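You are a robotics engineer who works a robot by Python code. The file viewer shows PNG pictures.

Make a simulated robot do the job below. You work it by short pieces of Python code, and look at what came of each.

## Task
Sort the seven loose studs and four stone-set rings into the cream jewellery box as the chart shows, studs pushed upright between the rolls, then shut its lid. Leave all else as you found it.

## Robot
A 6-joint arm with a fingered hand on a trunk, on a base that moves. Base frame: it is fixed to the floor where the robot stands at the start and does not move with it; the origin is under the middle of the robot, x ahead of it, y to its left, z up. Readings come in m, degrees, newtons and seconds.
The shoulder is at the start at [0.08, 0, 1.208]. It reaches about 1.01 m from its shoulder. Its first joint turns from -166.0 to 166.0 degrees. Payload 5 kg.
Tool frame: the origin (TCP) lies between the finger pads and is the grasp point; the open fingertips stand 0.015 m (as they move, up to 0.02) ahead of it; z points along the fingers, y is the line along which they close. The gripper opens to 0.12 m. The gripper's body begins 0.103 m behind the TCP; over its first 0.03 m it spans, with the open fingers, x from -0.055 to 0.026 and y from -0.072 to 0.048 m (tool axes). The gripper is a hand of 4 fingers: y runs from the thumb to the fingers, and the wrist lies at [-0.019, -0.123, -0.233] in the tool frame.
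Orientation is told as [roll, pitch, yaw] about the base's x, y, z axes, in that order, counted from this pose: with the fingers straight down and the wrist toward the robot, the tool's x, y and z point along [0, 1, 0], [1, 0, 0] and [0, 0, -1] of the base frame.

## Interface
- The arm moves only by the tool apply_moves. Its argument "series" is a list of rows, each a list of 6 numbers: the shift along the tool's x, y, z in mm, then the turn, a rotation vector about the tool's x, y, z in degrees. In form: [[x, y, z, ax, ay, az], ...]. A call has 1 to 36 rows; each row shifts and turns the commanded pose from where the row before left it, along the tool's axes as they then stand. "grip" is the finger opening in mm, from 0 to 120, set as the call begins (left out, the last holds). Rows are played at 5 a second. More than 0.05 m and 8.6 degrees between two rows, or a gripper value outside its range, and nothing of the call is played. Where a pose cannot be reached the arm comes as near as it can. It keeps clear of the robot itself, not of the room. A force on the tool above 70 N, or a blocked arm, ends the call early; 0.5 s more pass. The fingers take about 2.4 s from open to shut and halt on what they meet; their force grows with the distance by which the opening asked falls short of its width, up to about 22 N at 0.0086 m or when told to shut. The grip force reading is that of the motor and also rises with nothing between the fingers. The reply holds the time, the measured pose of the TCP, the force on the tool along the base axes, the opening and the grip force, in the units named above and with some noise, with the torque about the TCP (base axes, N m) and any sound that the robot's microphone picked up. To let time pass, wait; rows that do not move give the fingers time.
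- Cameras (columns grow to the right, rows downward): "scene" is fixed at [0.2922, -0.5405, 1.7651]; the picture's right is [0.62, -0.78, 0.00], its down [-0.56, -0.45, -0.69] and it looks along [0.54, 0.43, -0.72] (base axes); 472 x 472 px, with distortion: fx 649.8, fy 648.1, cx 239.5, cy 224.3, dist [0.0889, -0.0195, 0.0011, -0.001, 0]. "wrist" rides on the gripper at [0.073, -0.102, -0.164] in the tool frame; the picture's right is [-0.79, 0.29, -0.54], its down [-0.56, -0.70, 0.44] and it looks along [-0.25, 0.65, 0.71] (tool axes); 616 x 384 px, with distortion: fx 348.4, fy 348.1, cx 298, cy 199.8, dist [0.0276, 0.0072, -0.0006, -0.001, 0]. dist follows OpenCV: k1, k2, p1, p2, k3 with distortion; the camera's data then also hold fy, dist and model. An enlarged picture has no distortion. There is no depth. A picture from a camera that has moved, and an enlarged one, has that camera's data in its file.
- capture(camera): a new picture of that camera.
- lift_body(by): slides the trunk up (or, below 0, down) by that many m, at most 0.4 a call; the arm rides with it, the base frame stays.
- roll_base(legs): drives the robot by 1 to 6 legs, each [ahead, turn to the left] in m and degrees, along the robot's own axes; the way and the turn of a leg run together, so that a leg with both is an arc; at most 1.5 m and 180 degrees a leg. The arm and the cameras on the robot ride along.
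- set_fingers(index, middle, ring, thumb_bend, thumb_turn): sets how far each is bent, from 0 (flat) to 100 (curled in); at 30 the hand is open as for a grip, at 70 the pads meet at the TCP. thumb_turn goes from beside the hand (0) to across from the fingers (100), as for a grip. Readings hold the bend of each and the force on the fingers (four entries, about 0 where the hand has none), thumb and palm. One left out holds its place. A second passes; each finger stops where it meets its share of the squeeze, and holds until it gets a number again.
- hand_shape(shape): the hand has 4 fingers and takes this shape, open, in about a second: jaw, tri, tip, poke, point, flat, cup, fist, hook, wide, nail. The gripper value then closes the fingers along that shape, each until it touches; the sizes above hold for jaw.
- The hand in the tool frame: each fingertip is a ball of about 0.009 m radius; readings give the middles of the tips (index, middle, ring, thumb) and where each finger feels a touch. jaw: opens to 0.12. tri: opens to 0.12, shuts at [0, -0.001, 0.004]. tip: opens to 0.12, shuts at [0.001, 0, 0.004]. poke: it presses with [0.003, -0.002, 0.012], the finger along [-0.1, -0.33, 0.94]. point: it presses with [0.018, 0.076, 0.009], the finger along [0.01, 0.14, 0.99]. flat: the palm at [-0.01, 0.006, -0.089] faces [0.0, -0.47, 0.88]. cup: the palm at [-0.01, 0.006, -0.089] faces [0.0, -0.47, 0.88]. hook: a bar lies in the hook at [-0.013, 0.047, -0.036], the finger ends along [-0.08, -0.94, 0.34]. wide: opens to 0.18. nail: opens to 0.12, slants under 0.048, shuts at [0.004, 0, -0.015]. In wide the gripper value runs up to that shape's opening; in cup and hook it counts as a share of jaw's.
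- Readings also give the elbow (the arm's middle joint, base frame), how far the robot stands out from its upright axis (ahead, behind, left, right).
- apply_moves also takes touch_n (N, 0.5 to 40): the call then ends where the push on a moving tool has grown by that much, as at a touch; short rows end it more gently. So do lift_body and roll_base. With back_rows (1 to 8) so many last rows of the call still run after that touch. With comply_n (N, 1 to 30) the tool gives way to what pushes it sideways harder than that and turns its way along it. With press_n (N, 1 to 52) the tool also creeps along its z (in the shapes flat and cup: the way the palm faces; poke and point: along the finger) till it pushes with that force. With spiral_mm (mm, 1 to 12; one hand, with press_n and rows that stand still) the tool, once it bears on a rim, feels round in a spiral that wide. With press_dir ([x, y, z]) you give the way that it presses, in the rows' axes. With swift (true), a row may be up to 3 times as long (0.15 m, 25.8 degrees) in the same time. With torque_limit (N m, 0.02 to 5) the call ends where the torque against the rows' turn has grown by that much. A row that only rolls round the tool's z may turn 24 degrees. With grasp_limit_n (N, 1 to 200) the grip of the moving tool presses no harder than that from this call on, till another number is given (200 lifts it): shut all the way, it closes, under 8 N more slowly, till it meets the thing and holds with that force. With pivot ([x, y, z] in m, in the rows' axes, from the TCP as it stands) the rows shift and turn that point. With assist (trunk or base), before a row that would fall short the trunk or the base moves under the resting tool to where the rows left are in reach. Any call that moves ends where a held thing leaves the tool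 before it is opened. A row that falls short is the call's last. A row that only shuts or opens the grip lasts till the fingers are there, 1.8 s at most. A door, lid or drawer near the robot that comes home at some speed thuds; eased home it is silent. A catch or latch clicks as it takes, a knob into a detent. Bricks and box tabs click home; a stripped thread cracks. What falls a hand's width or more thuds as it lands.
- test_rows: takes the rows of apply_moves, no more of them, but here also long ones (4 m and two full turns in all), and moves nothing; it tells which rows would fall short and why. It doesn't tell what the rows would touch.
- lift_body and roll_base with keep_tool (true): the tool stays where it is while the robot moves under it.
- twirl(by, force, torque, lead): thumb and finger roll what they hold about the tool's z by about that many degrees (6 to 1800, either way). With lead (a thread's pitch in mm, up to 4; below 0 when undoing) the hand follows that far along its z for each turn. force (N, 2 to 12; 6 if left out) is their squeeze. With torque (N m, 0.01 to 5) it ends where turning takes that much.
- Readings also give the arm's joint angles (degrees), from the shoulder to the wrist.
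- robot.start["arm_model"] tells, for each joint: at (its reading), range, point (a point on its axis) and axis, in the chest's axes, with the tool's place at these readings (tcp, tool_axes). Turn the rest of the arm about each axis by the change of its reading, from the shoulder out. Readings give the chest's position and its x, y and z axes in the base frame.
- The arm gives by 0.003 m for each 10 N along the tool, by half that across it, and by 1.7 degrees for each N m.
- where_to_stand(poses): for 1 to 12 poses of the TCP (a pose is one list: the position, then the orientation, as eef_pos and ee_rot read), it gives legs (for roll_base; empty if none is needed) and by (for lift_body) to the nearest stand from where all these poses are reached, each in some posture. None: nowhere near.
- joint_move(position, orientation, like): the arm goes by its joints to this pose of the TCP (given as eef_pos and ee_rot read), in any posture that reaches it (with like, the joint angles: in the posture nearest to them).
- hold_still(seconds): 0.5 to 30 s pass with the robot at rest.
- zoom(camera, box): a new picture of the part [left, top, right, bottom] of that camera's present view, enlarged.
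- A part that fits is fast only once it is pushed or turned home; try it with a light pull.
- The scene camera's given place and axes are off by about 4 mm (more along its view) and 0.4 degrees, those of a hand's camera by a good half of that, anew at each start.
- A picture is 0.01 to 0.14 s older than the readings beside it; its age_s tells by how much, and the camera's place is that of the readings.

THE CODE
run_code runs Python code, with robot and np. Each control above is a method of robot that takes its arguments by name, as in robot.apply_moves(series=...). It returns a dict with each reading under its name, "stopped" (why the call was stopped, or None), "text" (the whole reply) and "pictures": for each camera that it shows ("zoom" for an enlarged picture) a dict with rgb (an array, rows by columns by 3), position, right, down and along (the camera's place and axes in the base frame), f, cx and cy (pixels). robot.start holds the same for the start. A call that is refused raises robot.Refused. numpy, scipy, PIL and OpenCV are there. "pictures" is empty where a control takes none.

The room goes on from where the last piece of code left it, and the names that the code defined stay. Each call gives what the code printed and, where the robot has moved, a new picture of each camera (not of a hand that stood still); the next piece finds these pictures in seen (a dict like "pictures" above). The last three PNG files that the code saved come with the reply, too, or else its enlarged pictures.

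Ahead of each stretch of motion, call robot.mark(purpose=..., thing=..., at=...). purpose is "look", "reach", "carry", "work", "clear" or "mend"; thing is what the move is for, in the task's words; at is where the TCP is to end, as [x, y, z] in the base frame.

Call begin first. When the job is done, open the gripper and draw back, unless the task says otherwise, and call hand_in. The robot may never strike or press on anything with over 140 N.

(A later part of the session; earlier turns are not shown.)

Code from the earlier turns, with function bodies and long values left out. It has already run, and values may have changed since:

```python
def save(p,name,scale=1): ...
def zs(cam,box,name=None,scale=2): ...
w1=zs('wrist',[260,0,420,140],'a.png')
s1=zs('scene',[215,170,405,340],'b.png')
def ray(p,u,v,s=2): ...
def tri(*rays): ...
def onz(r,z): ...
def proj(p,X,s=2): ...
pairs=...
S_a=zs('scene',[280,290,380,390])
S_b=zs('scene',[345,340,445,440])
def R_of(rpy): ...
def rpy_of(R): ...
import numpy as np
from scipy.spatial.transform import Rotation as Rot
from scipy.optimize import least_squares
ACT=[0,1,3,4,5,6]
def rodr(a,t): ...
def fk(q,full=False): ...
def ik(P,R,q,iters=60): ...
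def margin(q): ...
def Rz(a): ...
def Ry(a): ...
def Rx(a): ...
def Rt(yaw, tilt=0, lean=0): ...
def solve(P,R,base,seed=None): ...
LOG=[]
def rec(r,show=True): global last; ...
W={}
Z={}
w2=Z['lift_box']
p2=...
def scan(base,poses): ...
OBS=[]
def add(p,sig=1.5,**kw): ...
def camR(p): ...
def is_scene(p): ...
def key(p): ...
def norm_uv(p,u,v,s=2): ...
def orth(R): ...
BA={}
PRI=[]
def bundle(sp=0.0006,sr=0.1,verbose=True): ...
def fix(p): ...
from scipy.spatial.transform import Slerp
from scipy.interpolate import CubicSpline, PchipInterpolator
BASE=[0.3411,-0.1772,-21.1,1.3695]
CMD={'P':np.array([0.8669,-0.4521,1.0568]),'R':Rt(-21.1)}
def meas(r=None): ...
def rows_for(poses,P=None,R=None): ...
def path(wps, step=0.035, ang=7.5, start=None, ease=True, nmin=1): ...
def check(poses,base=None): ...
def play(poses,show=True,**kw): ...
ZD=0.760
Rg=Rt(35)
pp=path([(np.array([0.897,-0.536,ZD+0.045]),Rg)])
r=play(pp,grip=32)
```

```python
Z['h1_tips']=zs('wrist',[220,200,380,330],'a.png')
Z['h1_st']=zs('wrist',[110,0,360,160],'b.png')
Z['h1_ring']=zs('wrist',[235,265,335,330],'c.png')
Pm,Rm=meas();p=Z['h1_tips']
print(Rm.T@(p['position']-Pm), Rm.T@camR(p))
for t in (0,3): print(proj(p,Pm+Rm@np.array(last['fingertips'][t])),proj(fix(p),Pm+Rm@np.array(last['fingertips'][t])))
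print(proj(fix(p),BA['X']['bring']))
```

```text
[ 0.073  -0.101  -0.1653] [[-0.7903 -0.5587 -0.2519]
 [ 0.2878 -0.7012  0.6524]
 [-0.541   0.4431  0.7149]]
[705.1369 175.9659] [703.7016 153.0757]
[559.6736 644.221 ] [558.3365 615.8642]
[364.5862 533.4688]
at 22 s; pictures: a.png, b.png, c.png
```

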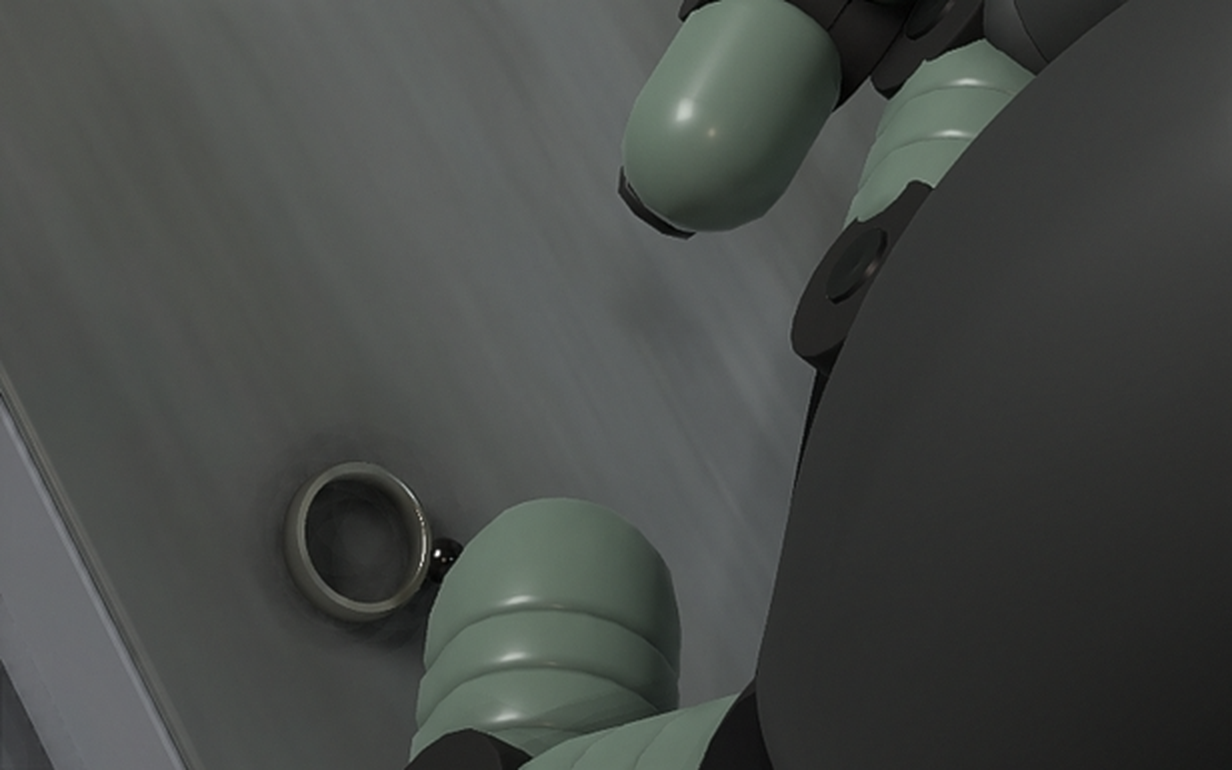

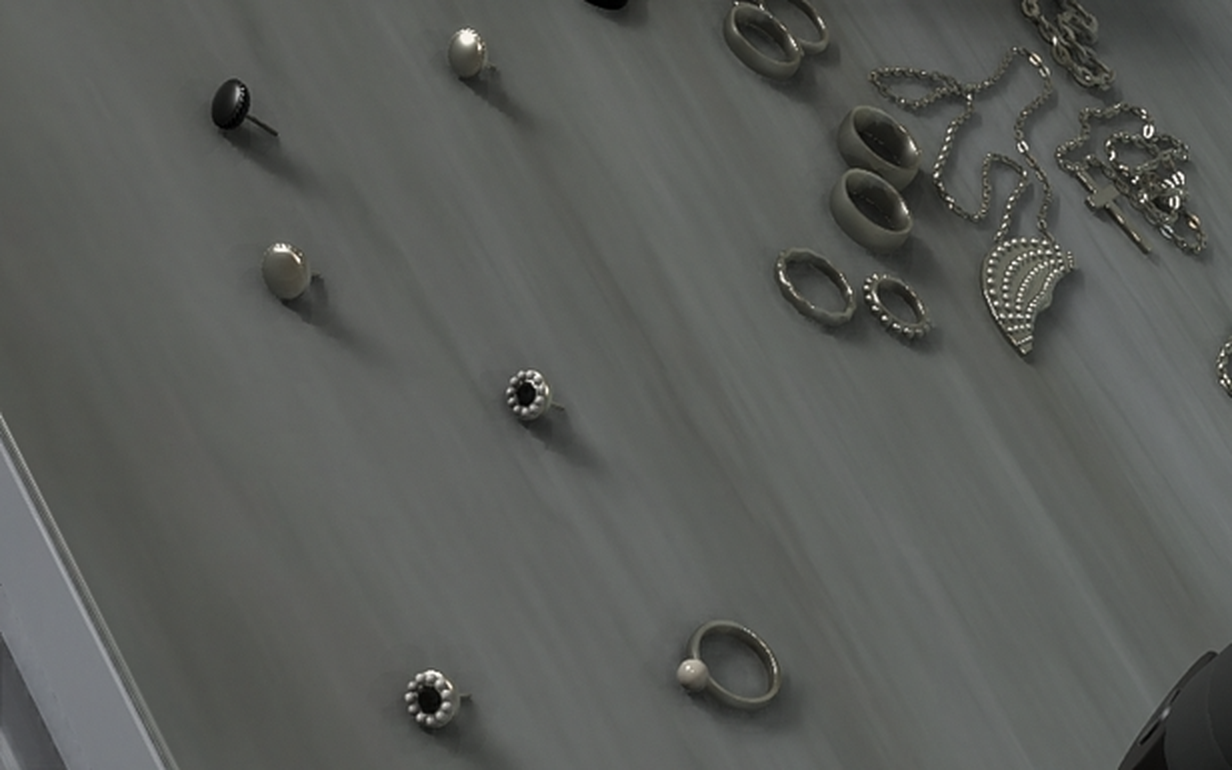

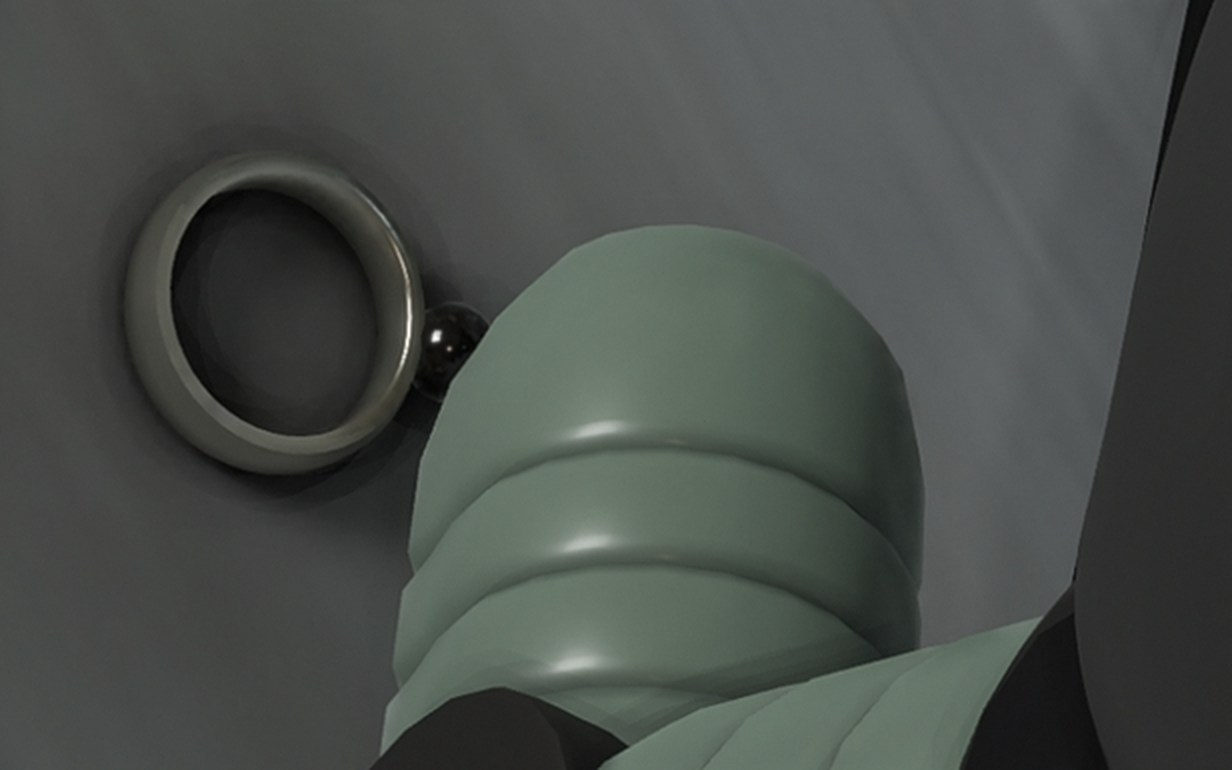

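```python
add(Z['h1_st'],2,b2=(231,104),b2t=(277,134),s2=(286,271),s2t=(321,275),s1=(467,52),s1t=(492,66),h1=(529,395),h1t=(564,409),h2=(433,699),h2t=(470,697),pearlball=(693,675),pearl=(735,665),beaded=(897,306),wingtip=(1026,354),cross=(1103,196),plate=(763,39))
add(Z['h1_ring'],3,bring=(275,313),bstone=(456,352))
bundle()
def fitcirc(pts):
    pts=np.array(pts,float);A=np.c_[2*pts,np.ones(len(pts))];s=np.linalg.lstsq(A,(pts**2).sum(1),rcond=None)[0]
    return s[:2],np.sqrt(s[2]+s[:2]@s[:2])
print(fitcirc([(623,150),(630,185),(665,218),(712,231),(765,216),(637,98)]))
print(fitcirc([(430,620),(470,540),(510,508),(557,498),(600,505),(645,532),(672,572)]))
for k,wk in [(0,'lift')]: pass
for L_ in LOG: print(L_['eef_pos'],L_['ee_rot'],L_['joint angles'],Rz(L_['robot x, y, heading'][2]+0.25)@fk(np.array(L_['joint angles']))[0]+L_['chest position'])
```

```text
mount [ 0.63  2.06 -0.07 -0.12 -0.01  0.05] +- [1.71 1.73 1.93 0.14 0.14 0.12]
scene [ 1.06 -5.    1.8   0.64  0.35  0.09] +- [3.97 4.45 2.94 0.21 0.18 0.14]
rms 0.34527950505274785
[0.491 0.006 1.061] [ 0.08  0.16 -0.01 -0.06  0.02  0.06]
[0.491 0.005 1.301] [-0.08  0.01 -0.07  0.02 -0.03 -0.02]
[ 0.8   -0.347  1.302] [-0.02 -0.1   0.41  0.07  0.03 -0.01]
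[ 0.801 -0.348  1.221] [ 0.1  -0.08 -0.33 -0.01  0.01  0.04]
[ 0.556 -0.446  1.302] [-0.06  0.15 -0.02 -0.04 -0.02 -0.03]
[ 0.775 -0.534  0.969] [ 0.02 -0.02  0.03 -0.01 -0.01 -0.02]
clasp        [ 0.9442 -0.1061  0.7785] [1.8 1.5 2.9]
chartcorner  [1.0554 0.0172 0.7638] [2.4 1.6 3.2]
FLtop_in     [ 0.9487 -0.005   0.7867] [2.1 1.5 2.9]
BLtop_in     [ 1.0883 -0.0034  0.787 ] [2.3 1.6 3.2]
divback      [ 1.0871 -0.1234  0.7834] [2.1 1.6 3.1]
div1         [ 1.0418 -0.1272  0.7841] [1.9 1.6 3. ]
div2         [ 0.9955 -0.1275  0.7838] [1.8 1.5 2.9]
divfront     [ 0.9528 -0.1246  0.7845] [1.8 1.5 2.9]
x11          [ 1.043  -0.1529  0.7837] [1.9 1.6 3. ]
x21          [ 0.9961 -0.1529  0.7835] [1.8 1.5 2.9]
lidtab       [ 1.2489 -0.1032  0.7901] [2.6 1.8 3.4]
hingeL       [ 1.0942 -0.0315  0.7877] [2.3 1.7 3.2]
hingeR       [ 1.0975 -0.1796  0.7859] [2.1 1.6 3.1]
b1           [ 0.924  -0.1777  0.7643] [1.7 1.4 3. ]
b1t          [ 0.9143 -0.1791  0.7626] [1.7 1.4 3. ]
cr           [ 0.9901 -0.2497  0.7642] [1.8 1.4 3.1]
crt          [ 0.9815 -0.2487  0.7605] [1.8 1.4 3.1]
s1           [ 0.9828 -0.2888  0.764 ] [1.3 1.3 2.8]
b2           [ 0.9271 -0.3076  0.7637] [1.2 1.3 2.8]
b2t          [ 0.9355 -0.3097  0.7601] [1.2 1.3 2.8]
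s2           [ 0.9212 -0.3433  0.7635] [1.2 1.2 2.8]
s2t          [ 0.9294 -0.3409  0.7602] [1.2 1.2 2.8]
flower       [ 0.9115 -0.2235  0.7628] [1.6 1.4 3. ]
hoop         [ 1.0311 -0.2564  0.7615] [2.  1.6 4.1]
h1           [ 0.9543 -0.3698  0.7634] [1.2 1.2 2.8]
h2           [ 0.9078 -0.425   0.7634] [1.2 1.2 2.8]
pearlball    [ 0.9573 -0.428   0.7619] [1.3 1.2 2.8]
pearl        [ 0.9685 -0.427   0.7606] [1.3 1.2 2.8]
h1t          [ 0.9632 -0.3704  0.7602] [1.2 1.2 2.8]
h2t          [ 0.9167 -0.4238  0.7599] [1.2 1.2 2.8]
s1t          [ 0.9911 -0.2874  0.7604] [1.3 1.4 2.9]
bring        [ 0.8976 -0.5373  0.7606] [1.4 1.2 3. ]
bstone       [ 0.9061 -0.5441  0.7614] [1.4 1.2 3. ]
thin         [ 1.0877 -0.2605  0.7619] [2.7 1.7 4.7]
plate        [ 1.0715 -0.2706  0.7622] [1.5 1.5 3. ]
cross        [ 1.1684 -0.3102  0.7615] [1.9 1.6 3.2]
wingtip      [ 1.0977 -0.3609  0.7608] [1.6 1.4 3. ]
beaded       [ 1.0642 -0.3471  0.7608] [1.5 1.4 3. ]
(array([711.1171, 144.3338]), np.float64(88.2943324831151))
(array([558.5623, 625.9406]), np.float64(126.97013946505623))
[0.5911, -0.0689, 1.1364] [0.1, -0.1, 0.0] [12.8, 23.7, 0.0, 127.2, 8.4, -114.3, -6.8] [ 0.592  -0.0676  1.1368]
[0.5718, -0.5715, 1.1368] [-0.1, -0.1, -46.9] [12.7, 23.7, 0.0, 127.2, 8.4, -114.4, -6.7] [ 0.5745 -0.5683  1.136 ]
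[0.8683, -0.4529, 1.1359] [-0.1, 0.0, -21.0] [12.8, 23.7, 0.0, 127.2, 8.4, -114.4, -6.8] [ 0.8682 -0.454   1.1371]
[0.8668, -0.4521, 1.0571] [-0.1, -0.1, -21.0] [12.8, 23.8, 0.0, 127.2, 8.4, -114.4, -6.8] [ 0.8679 -0.454   1.0585]
[0.8669, -0.4521, 1.0566] [0.0, 0.0, -21.2] [12.8, 23.8, 0.0, 127.2, 8.3, -114.4, -6.8] [ 0.868  -0.4544  1.0584]
[0.8997, -0.5366, 0.8035] [0.0, 0.0, 34.9] [25.6, 29.2, 0.0, 68.2, 36.5, -90.9, -78.8] [ 0.8991 -0.5374  0.8055]
at 22 s; pictures: none, as the robot has not moved
```

```python
MT=[]
def note_mount(r,p):
    Pm,Rm=meas(r);MT.append((Rm.T@(p['position']-Pm),Rm.T@orth(camR(p))))
for r_,p in [(robot.start,w1),(LOG[0],W['lift']),(LOG[1],W['arc1']),(LOG[2],W['arc2']),(LOG[4],W['nail']),(LOG[5],Z['h1_tips'])]:
    note_mount(r_,p);print(MT[-1][0])
def mount():
    return np.mean([m[0] for m in MT],0),Rot.from_matrix([m[1] for m in MT]).mean().as_matrix()
def tcp_from_cam(p,useBA=True):
    t,Rc=mount();R=orth(camR(p));pos=np.array(p['position'])
    if useBA and key(p) in BA['n']:
        e=BA['n'][key(p)];pos=pos+R@e[:3]*1e-3;R=R@Rot.from_rotvec(np.radians(e[3:])).as_matrix()
    Rtool=R@Rc.T
    return pos-Rtool@t,Rtool
print(mount()[0],tcp_from_cam(Z['h1_tips'])[0],meas()[0])
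CMD['P']=(tcp_from_cam(Z['h1_tips'])[0]+meas()[0])/2
def mid(r=None):
    r=r or last
    return (np.array(r['fingertips'][0])+np.array(r['fingertips'][3]))/2
ZD=0.7595
tgt=np.r_[BA['X']['bring'][:2],0]-Rg@np.r_[mid()[:2],0];tgt[2]=ZD-0.005+0.005
print(tgt)
pp=path([(tgt+[0,0,0.015],Rg),(tgt,Rg)],step=0.014)
r=play(pp)
Z['r1']=zs('wrist',[220,200,380,330],'a.png');note_mount(r,Z['r1'])
```

```text
[ 0.0753 -0.0987 -0.1647]
[ 0.0739 -0.0997 -0.1646]
[ 0.0739 -0.102  -0.165 ]
[ 0.0743 -0.1016 -0.166 ]
[ 0.0733 -0.0991 -0.1644]
[ 0.073  -0.101  -0.1653]
[ 0.0739 -0.1004 -0.165 ] [ 0.8997 -0.5377  0.8037] [ 0.8997 -0.5366  0.8035]
[ 0.9    -0.5388  0.7595]
t 23.0 rows 4 stop None pos [0.8981, -0.5386, 0.7601] err mm [-1.9  0.2  0.6] deg [-0.06  0.08 -0.1 ] F [0.2, -0.2, 0.3] open 0.0322 ff [0.0, 0.1, 0.0, 0.0, 0.0, 0.0] chest z 1.3697
  tips [0.0048, 0.0249, -0.0148] [0.0026, -0.0267, -0.0162] {"joints allow a turn about the tool's z of": [190.0, -30.0], 'stops so far': 1}
at 23 s; pictures: scene, wrist, a.png
```

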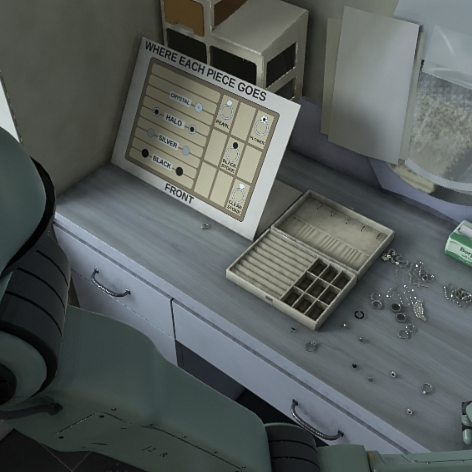

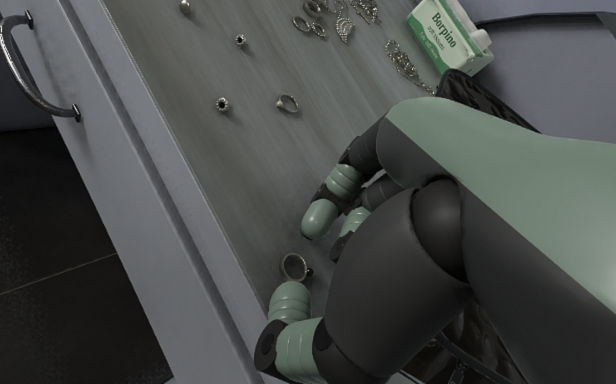

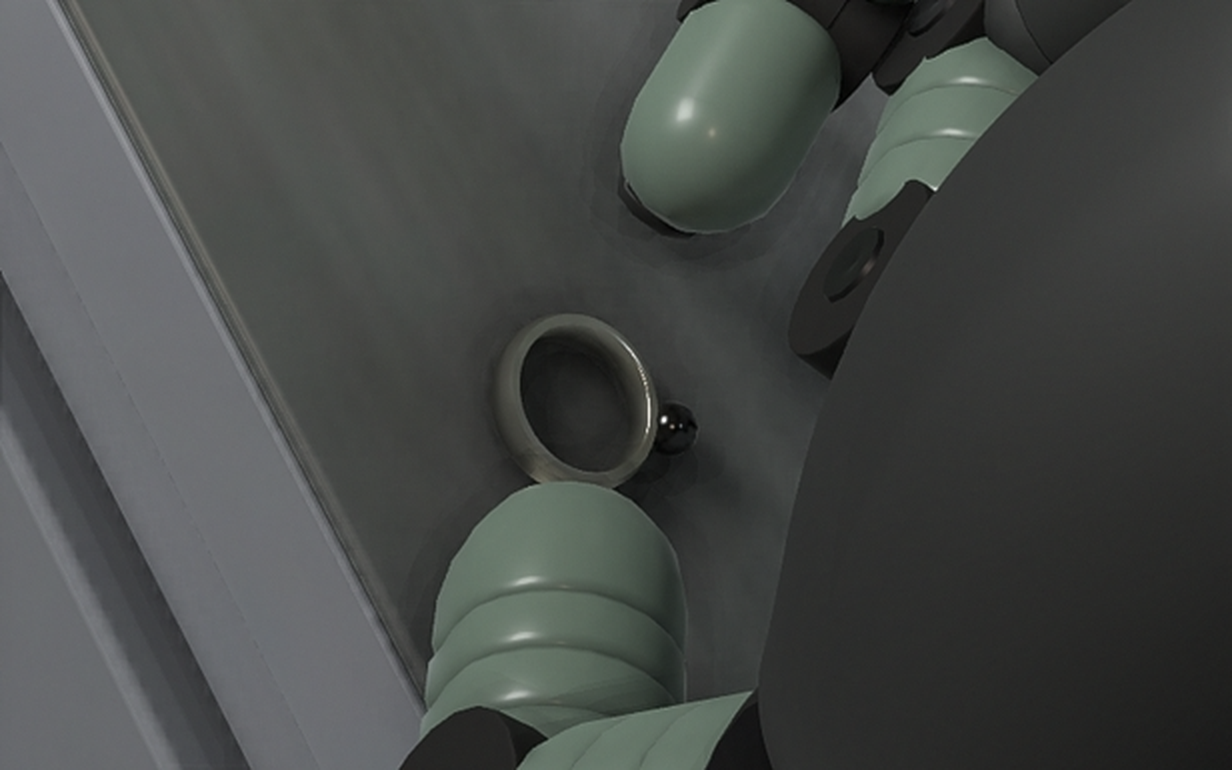

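```python
CAMT={}
def set_camt(extra=np.zeros(3)):
    t,Rc=mount();m=BA['m']
    CAMT['t']=t+Rc@m[:3]*1e-3+extra;CAMT['R']=Rc@Rot.from_rotvec(np.radians(m[3:])).as_matrix()
set_camt()
def intool(p):
    q=dict(p);q['position']=CAMT['t'];q['right'],q['down'],q['along']=CAMT['R'].T;return q
def inworld(p,P,R):
    q=dict(p);q['position']=P+R@CAMT['t'];q['right'],q['down'],q['along']=(R@CAMT['R']).T;return q
p=intool(Z['r1'])
print(CAMT)
print(proj(p,last['fingertips'][0]),fitcirc([(621,150),(628,182),(665,219),(712,233),(765,217),(636,100)]))
print(proj(p,last['fingertips'][3]),fitcirc([(436,603),(476,524),(516,492),(563,482),(606,489),(651,516),(678,556)]))
Pm,Rm=meas();Pc=tcp_from_cam(Z['r1'])[0];print(Pm,Pc)
for zt in (-0.001,0,0.001):
    print(zt,onz(ray(p,577,401),zt-0.0012),onz(ray(p,675,428),zt-0.0025))
print(mid())
```

```text
{'t': array([ 0.0723, -0.1017, -0.1645]), 'R': array([[-0.7898, -0.5587, -0.2531],
       [ 0.2882, -0.7023,  0.651 ],
       [-0.5415,  0.4412,  0.7156]])}
[691.4234 147.5985] (array([710.7612, 145.2124]), np.float64(88.74903247415207))
[560.4318 618.3082] (array([564.5483, 609.9578]), np.float64(126.98867882687716))
[ 0.8981 -0.5386  0.7601] [ 0.898  -0.5392  0.7603]
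-0.001 [ 0.0018  0.0008 -0.0022] [-0.0086  0.0035 -0.0035]
0 [ 0.0013  0.0014 -0.0012] [-0.0091  0.0041 -0.0025]
0.001 [ 0.0009  0.0021 -0.0002] [-0.0096  0.0048 -0.0015]
[ 0.0037 -0.0009 -0.0155]
at 23 s; pictures: none, as the robot has not moved
```

```python
def rel(d,rv=(0,0,0),P=None,R=None):
    P=CMD['P'] if P is None else P;R=CMD['R'] if R is None else R
    return (P+R@np.array(d)*1e-3,R@Rot.from_rotvec(np.radians(rv)).as_matrix())
a=rel([-1.2,2.0,3.0])
r=play([a,a,a,a],press_n=3)
print(r['text'])
Z['r2']=zs('wrist',[220,200,380,330],'a.png');note_mount(r,Z['r2'])
```

```text
t 24.0 rows 4 stop None pos [0.8988, -0.5382, 0.7545] err mm [-3.5  0.5 -2. ] deg [-0.08 -0.06 -0.2 ] F [0.6, 0.0, 2.8] open 0.0322 ff [2.0, 0.1, 0.0, 0.1, 0.4, 0.0] chest z 1.3697
  tips [0.0048, 0.0249, -0.0148] [0.0026, -0.0267, -0.0162] {'mean force': [0.13, -0.11, 0.54], 'touch': [[0.0083, 0.02, -0.0062], None, None, [0.0005, -0.0226, -0.0056]], "joints allow a turn about the tool's z of": [190.0, -30.0], 'stops so far': 1}
clock: 24.0
eef_pos: [0.8988, -0.5382, 0.7545]
ee_rot: [-0.1, 0.0, 34.8]
ft_force: [0.6, 0.0, 2.8]
mean force: [0.13, -0.11, 0.54]
wrist_torque: [0.04, 0.0, -0.03]
opening: 0.0322
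finger_force: 0.1
shape: nail
bend: [71.0, 93.0, 95.0, 48.0, 100.0]
finger forces: [2.0, 0.1, 0.0, 0.1, 0.4, 0.0]
fingertips: [[0.0048, 0.0249, -0.0148], [-0.0106, -0.0043, -0.055], [-0.0325, -0.0081, -0.0654], [0.0026, -0.0267, -0.0162]]
touch: [[0.0083, 0.02, -0.0062], -, -, [0.0005, -0.0226, -0.0056]]
joint angles: [25.7, 30.0, 0.0, 58.4, 36.8, -83.6, -84.2]
elbow: [0.5768, -0.3758, 1.0357]
joints allow a turn about the tool's z of: [190.0, -30.0]
trunk travel left (down, up): [-0.647, 0.193]
robot x, y, heading: [0.3411, -0.1768, -21.3]
stands out: [0.721, 0.296, 0.338, 0.338]
chest position: [0.3408, -0.1772, 1.3697]
chest axes: [[0.9335, -0.3587, 0.0001], [0.3587, 0.9335, 0.0], [-0.0001, 0.0, 1.0]]
stops so far: 1
at 24 s; pictures: scene, wrist, a.png
```

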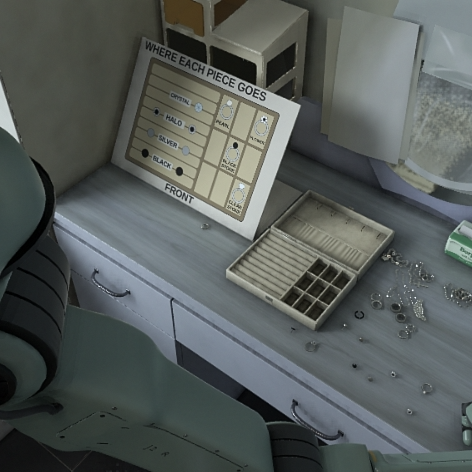

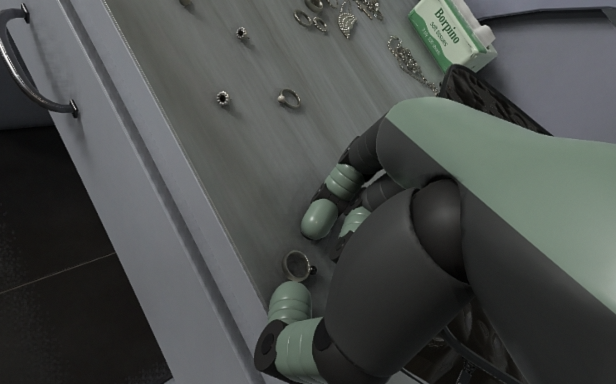

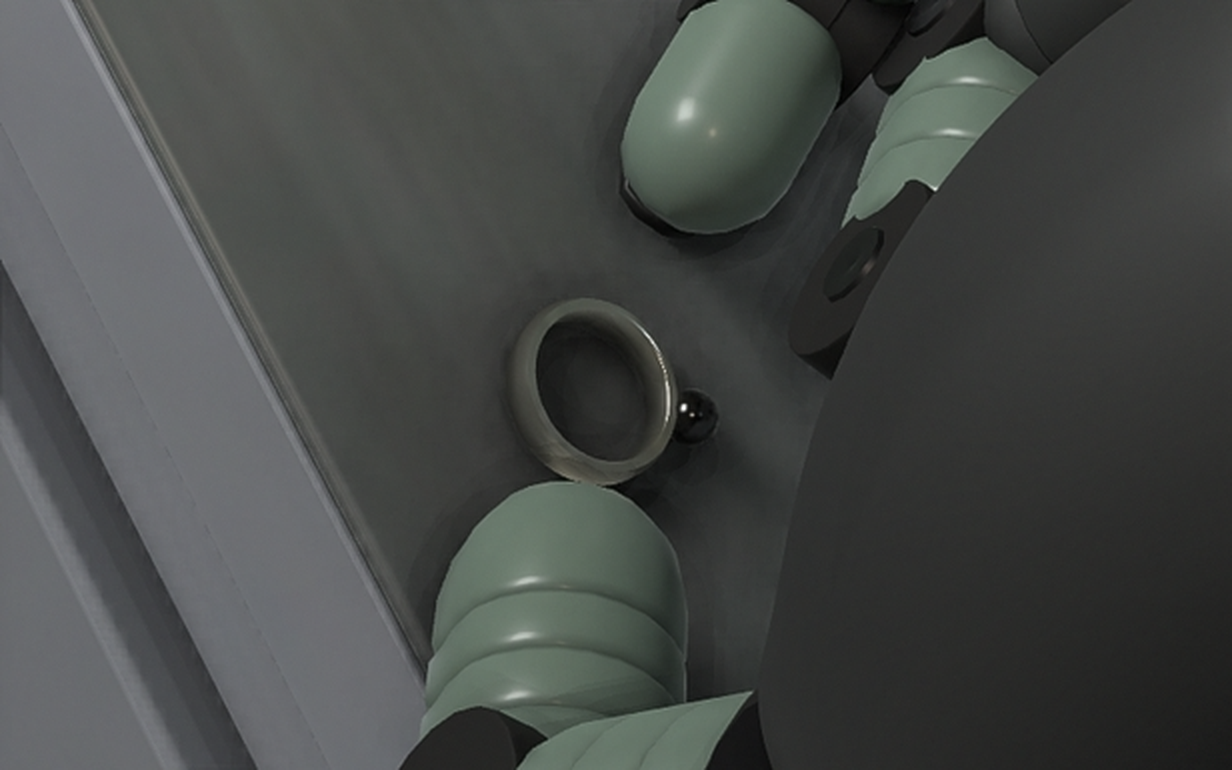

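```python
print(onz(ray(intool(Z['r2']),594,392),-0.0077))
a=(CMD['P'].copy(),CMD['R'].copy())
r=play([a]*6,grip=0,grasp_limit_n=5,press_n=3)
print(r['text'])
Z['r3']=zs('wrist',[220,200,380,330],'a.png');note_mount(r,Z['r3'])
```

```text
[ 0.0028 -0.0008 -0.0077]
t 25.7 rows 6 stop None pos [0.8988, -0.538, 0.7548] err mm [0.  0.2 0.3] deg [-0.08 -0.06 -0.2 ] F [0.4, -0.3, 3.0] open 0.0097 ff [6.5, 0.0, 0.1, 0.0, 4.6, 0.2] chest z 1.3697
  tips [0.0056, 0.0122, -0.0158] [0.0032, -0.0194, -0.0169] {'mean force': [0.89, 0.56, 2.98], 'touch': [[0.0045, 0.0059, -0.0085], None, None, [0.0008, -0.0116, -0.0074]], "joints allow a turn about the tool's z of": [190.0, -30.0], 'stops so far': 1}
clock: 25.7
eef_pos: [0.8988, -0.538, 0.7548]
ee_rot: [-0.1, 0.0, 34.8]
ft_force: [0.4, -0.3, 3.0]
mean force: [0.89, 0.56, 2.98]
wrist_torque: [0.01, 0.0, -0.03]
opening: 0.0097
finger_force: 4.6
shape: nail
bend: [74.0, 96.0, 97.0, 48.0, 100.0]
finger forces: [6.5, 0.0, 0.1, 0.0, 4.6, 0.2]
fingertips: [[0.0056, 0.0122, -0.0158], [-0.0115, -0.0041, -0.0613], [-0.0329, -0.0077, -0.0704], [0.0032, -0.0194, -0.0169]]
touch: [[0.0045, 0.0059, -0.0085], -, -, [0.0008, -0.0116, -0.0074]]
joint angles: [25.7, 30.0, 0.0, 58.4, 36.8, -83.6, -84.2]
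elbow: [0.5768, -0.3758, 1.0357]
joints allow a turn about the tool's z of: [190.0, -30.0]
trunk travel left (down, up): [-0.647, 0.193]
robot x, y, heading: [0.3411, -0.1768, -21.3]
stands out: [0.721, 0.296, 0.338, 0.338]
chest position: [0.3405, -0.177, 1.3697]
chest axes: [[0.9334, -0.3588, 0.0003], [0.3588, 0.9334, -0.0001], [-0.0003, 0.0002, 1.0]]
stops so far: 1
at 26 s; pictures: scene, wrist, a.png
```

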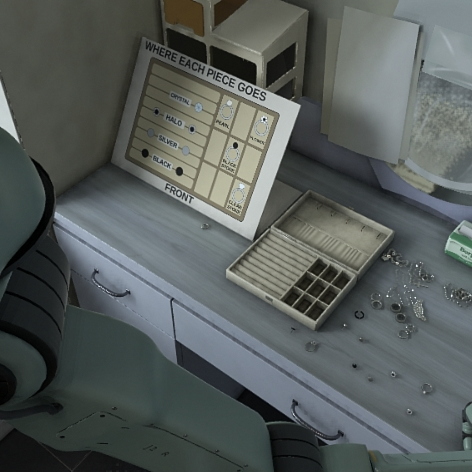

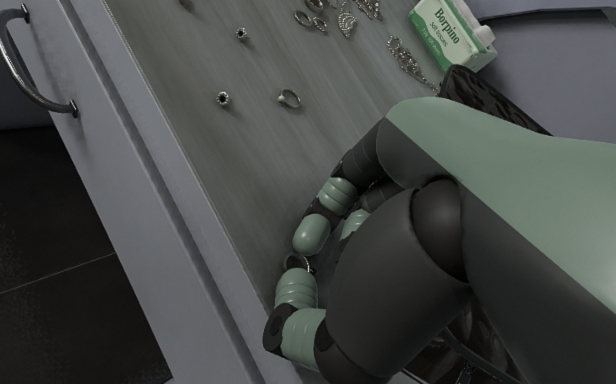

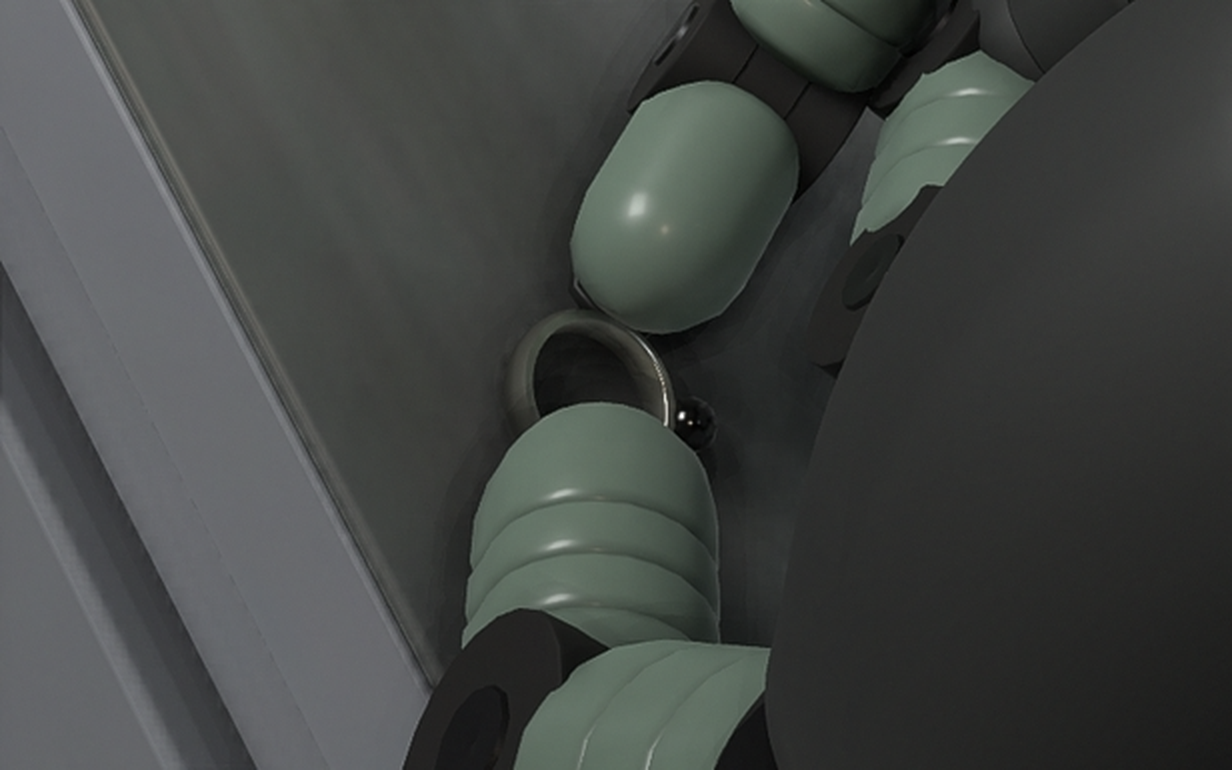

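```python
ZD=0.7605
robot.mark(purpose='carry',thing='black stone ring',at=[1.02,-0.166,0.785])
r=play([rel([0,0,-8*i]) for i in (1,2,3,4)])
Z['r4']=zs('wrist',[220,200,380,330],'a.png');note_mount(r,Z['r4'])
print(r.get('touch'))
```

```text
t 26.9 rows 4 stop None pos [0.9, -0.5377, 0.7849] err mm [ 1.2  0.3 -1.9] deg [-0.14  0.02 -0.2 ] F [0.1, -0.6, 0.0] open 0.0087 ff [4.0, 0.1, 0.0, 0.0, 4.2, 0.0] chest z 1.3697
  tips [0.0049, 0.012, -0.014] [0.0032, -0.0189, -0.0155] {'touch': [[0.0022, 0.0048, -0.0082], None, None, [0.0007, -0.0118, -0.0066]], "joints allow a turn about the tool's z of": [200.0, -40.0], 'stops so far': 1}
[[0.0022, 0.0048, -0.0082], None, None, [0.0007, -0.0118, -0.0066]]
at 27 s; pictures: scene, wrist, a.png
```

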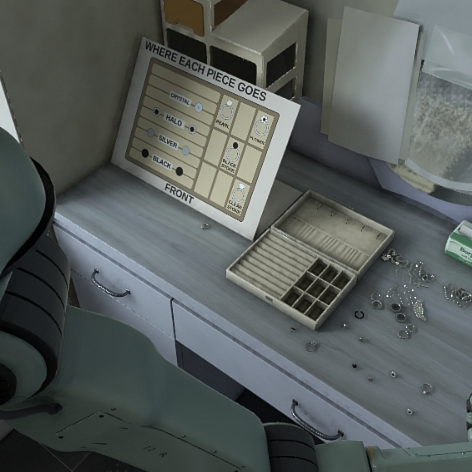

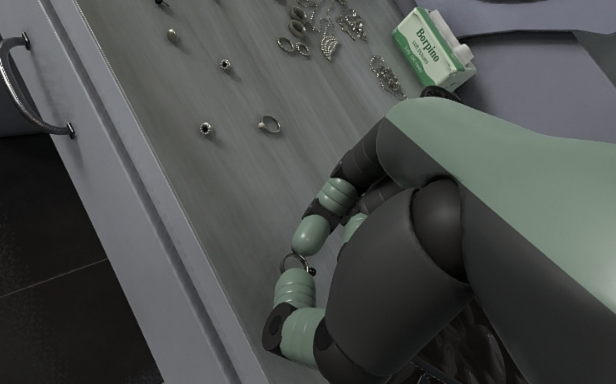

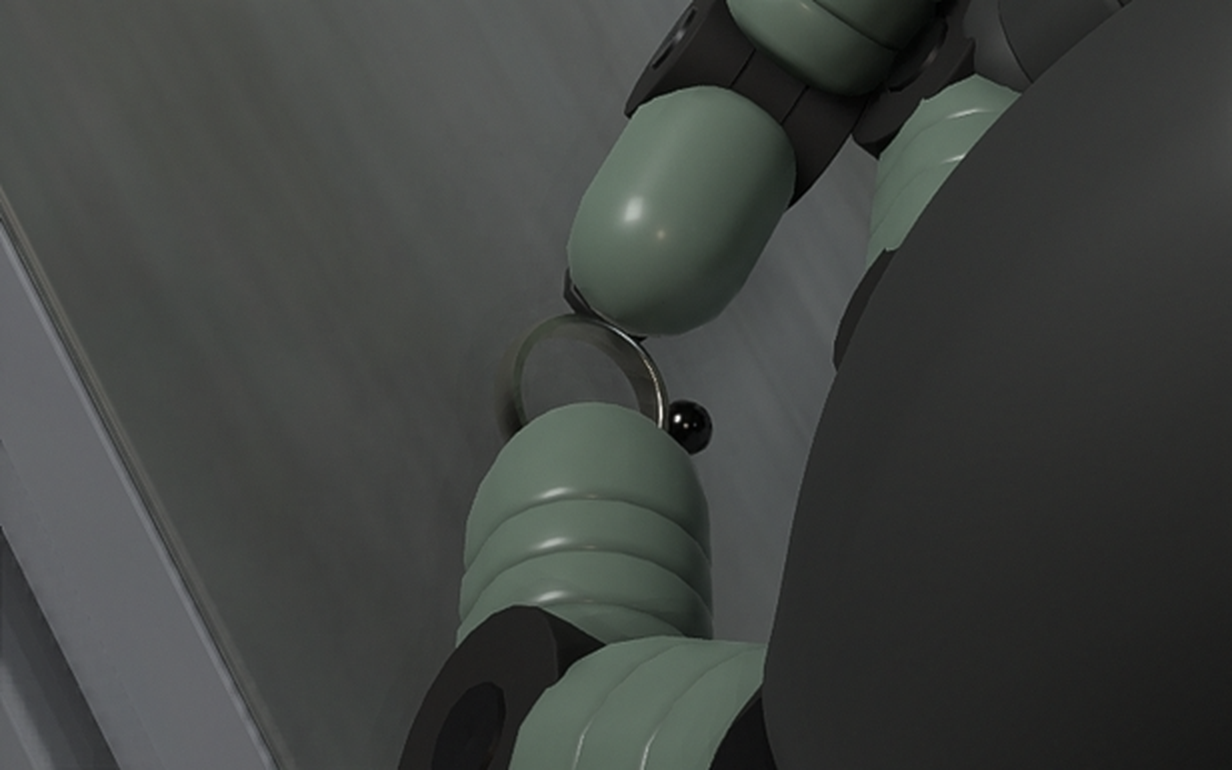

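```python
pp=path([(np.array([0.93,-0.46,0.812]),Rt(39)),(np.array([0.985,-0.31,0.822]),Rt(48))],step=0.04)
print(check(pp))
r=play(pp)
W['c1']=r['pictures']['wrist'];note_mount(r,W['c1'])
def zat(X,w,name=None,cam='wrist',p=None):
    p=fix(p or robot.capture(camera=cam)['pictures'][cam])
    u,v=proj(p,X,1);h=w*(384/616 if cam=='wrist' else 1)
    Wd,Hh=(616,384) if cam=='wrist' else (472,472)
    u=np.clip(u,w/2,Wd-w/2);v=np.clip(v,h/2,Hh-h/2)
    return zs(cam,[int(round(u-w/2)),int(round(v-h/2)),int(round(u+w/2)),int(round(v+h/2))],name)
Z['c1_thin']=zat(BA['X']['thin'],70,'a.png')
Z['c1_cr']=zat(BA['X']['cr'],70,'b.png')
Z['c1_box']=zat([1.02,-0.13,0.78],250,'c.png')
```

```text
('margin 24, max step 5', array([  1.,  24.,  79.,  35., -89., -67.]))
t 28.7 rows 7 stop None pos [0.9847, -0.3112, 0.8195] err mm [-0.3 -1.2 -2.5] deg [-0.14 -0.01 -0.2 ] F [0.9, 0.4, -0.1] open 0.0086 ff [4.0, 0.0, 0.0, 0.1, 4.0, 0.0] chest z 1.3697
  tips [0.0049, 0.012, -0.014] [0.0032, -0.0189, -0.0155] {'touch': [[0.0008, 0.0054, -0.007], None, None, [0.0017, -0.0118, -0.0072]], "joints allow a turn about the tool's z of": [210.0, -70.0], 'stops so far': 1}
Traceback (most recent call last):
  File "code31", line 4, in <module>
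    W['c1']=r['pictures']['wrist'];note_mount(r,W['c1'])
            ~~~~~~~~~~~~~^^^^^^^^^
KeyError: 'wrist'
at 29 s; pictures: scene, wrist
```

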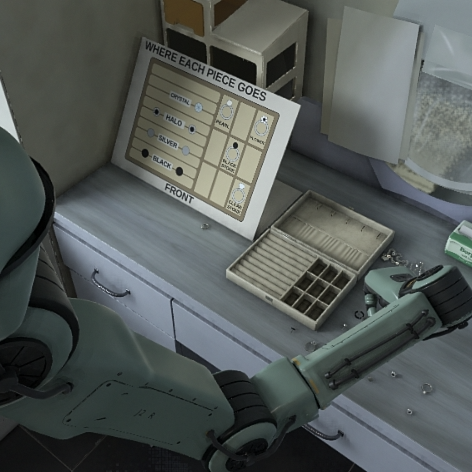

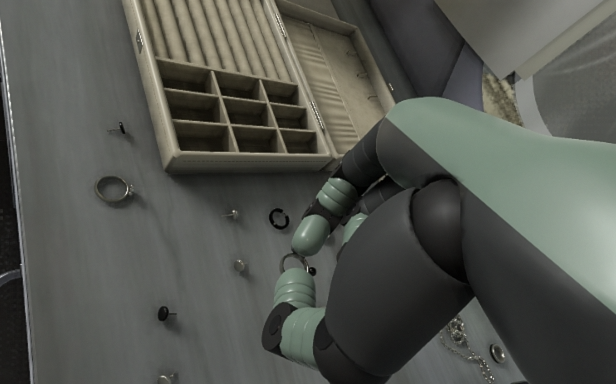

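```python
def cap(name=None):
    p=robot.capture(camera='wrist')['pictures']['wrist'];note_mount(last,p)
    if name: W[name]=p
    return p
cap('c1')
def zat(X,w,name=None,cam='wrist',p=None):
    p=fix(p or robot.capture(camera=cam)['pictures'][cam])
    u,v=proj(p,X,1);h=w*(384/616 if cam=='wrist' else 1)
    Wd,Hh=(616,384) if cam=='wrist' else (472,472)
    u=np.clip(u,w/2,Wd-w/2);v=np.clip(v,h/2,Hh-h/2)
    return zs(cam,[int(round(u-w/2)),int(round(v-h/2)),int(round(u+w/2)),int(round(v+h/2))],name)
Z['c1_a']=zs('wrist',[80,110,260,222],'a.png')
Z['c1_b']=zs('wrist',[130,195,330,330],'b.png')
Z['c1_box']=zs('wrist',[110,0,390,175],'c.png')
```

```text
at 29 s; pictures: a.png, b.png, c.png
```

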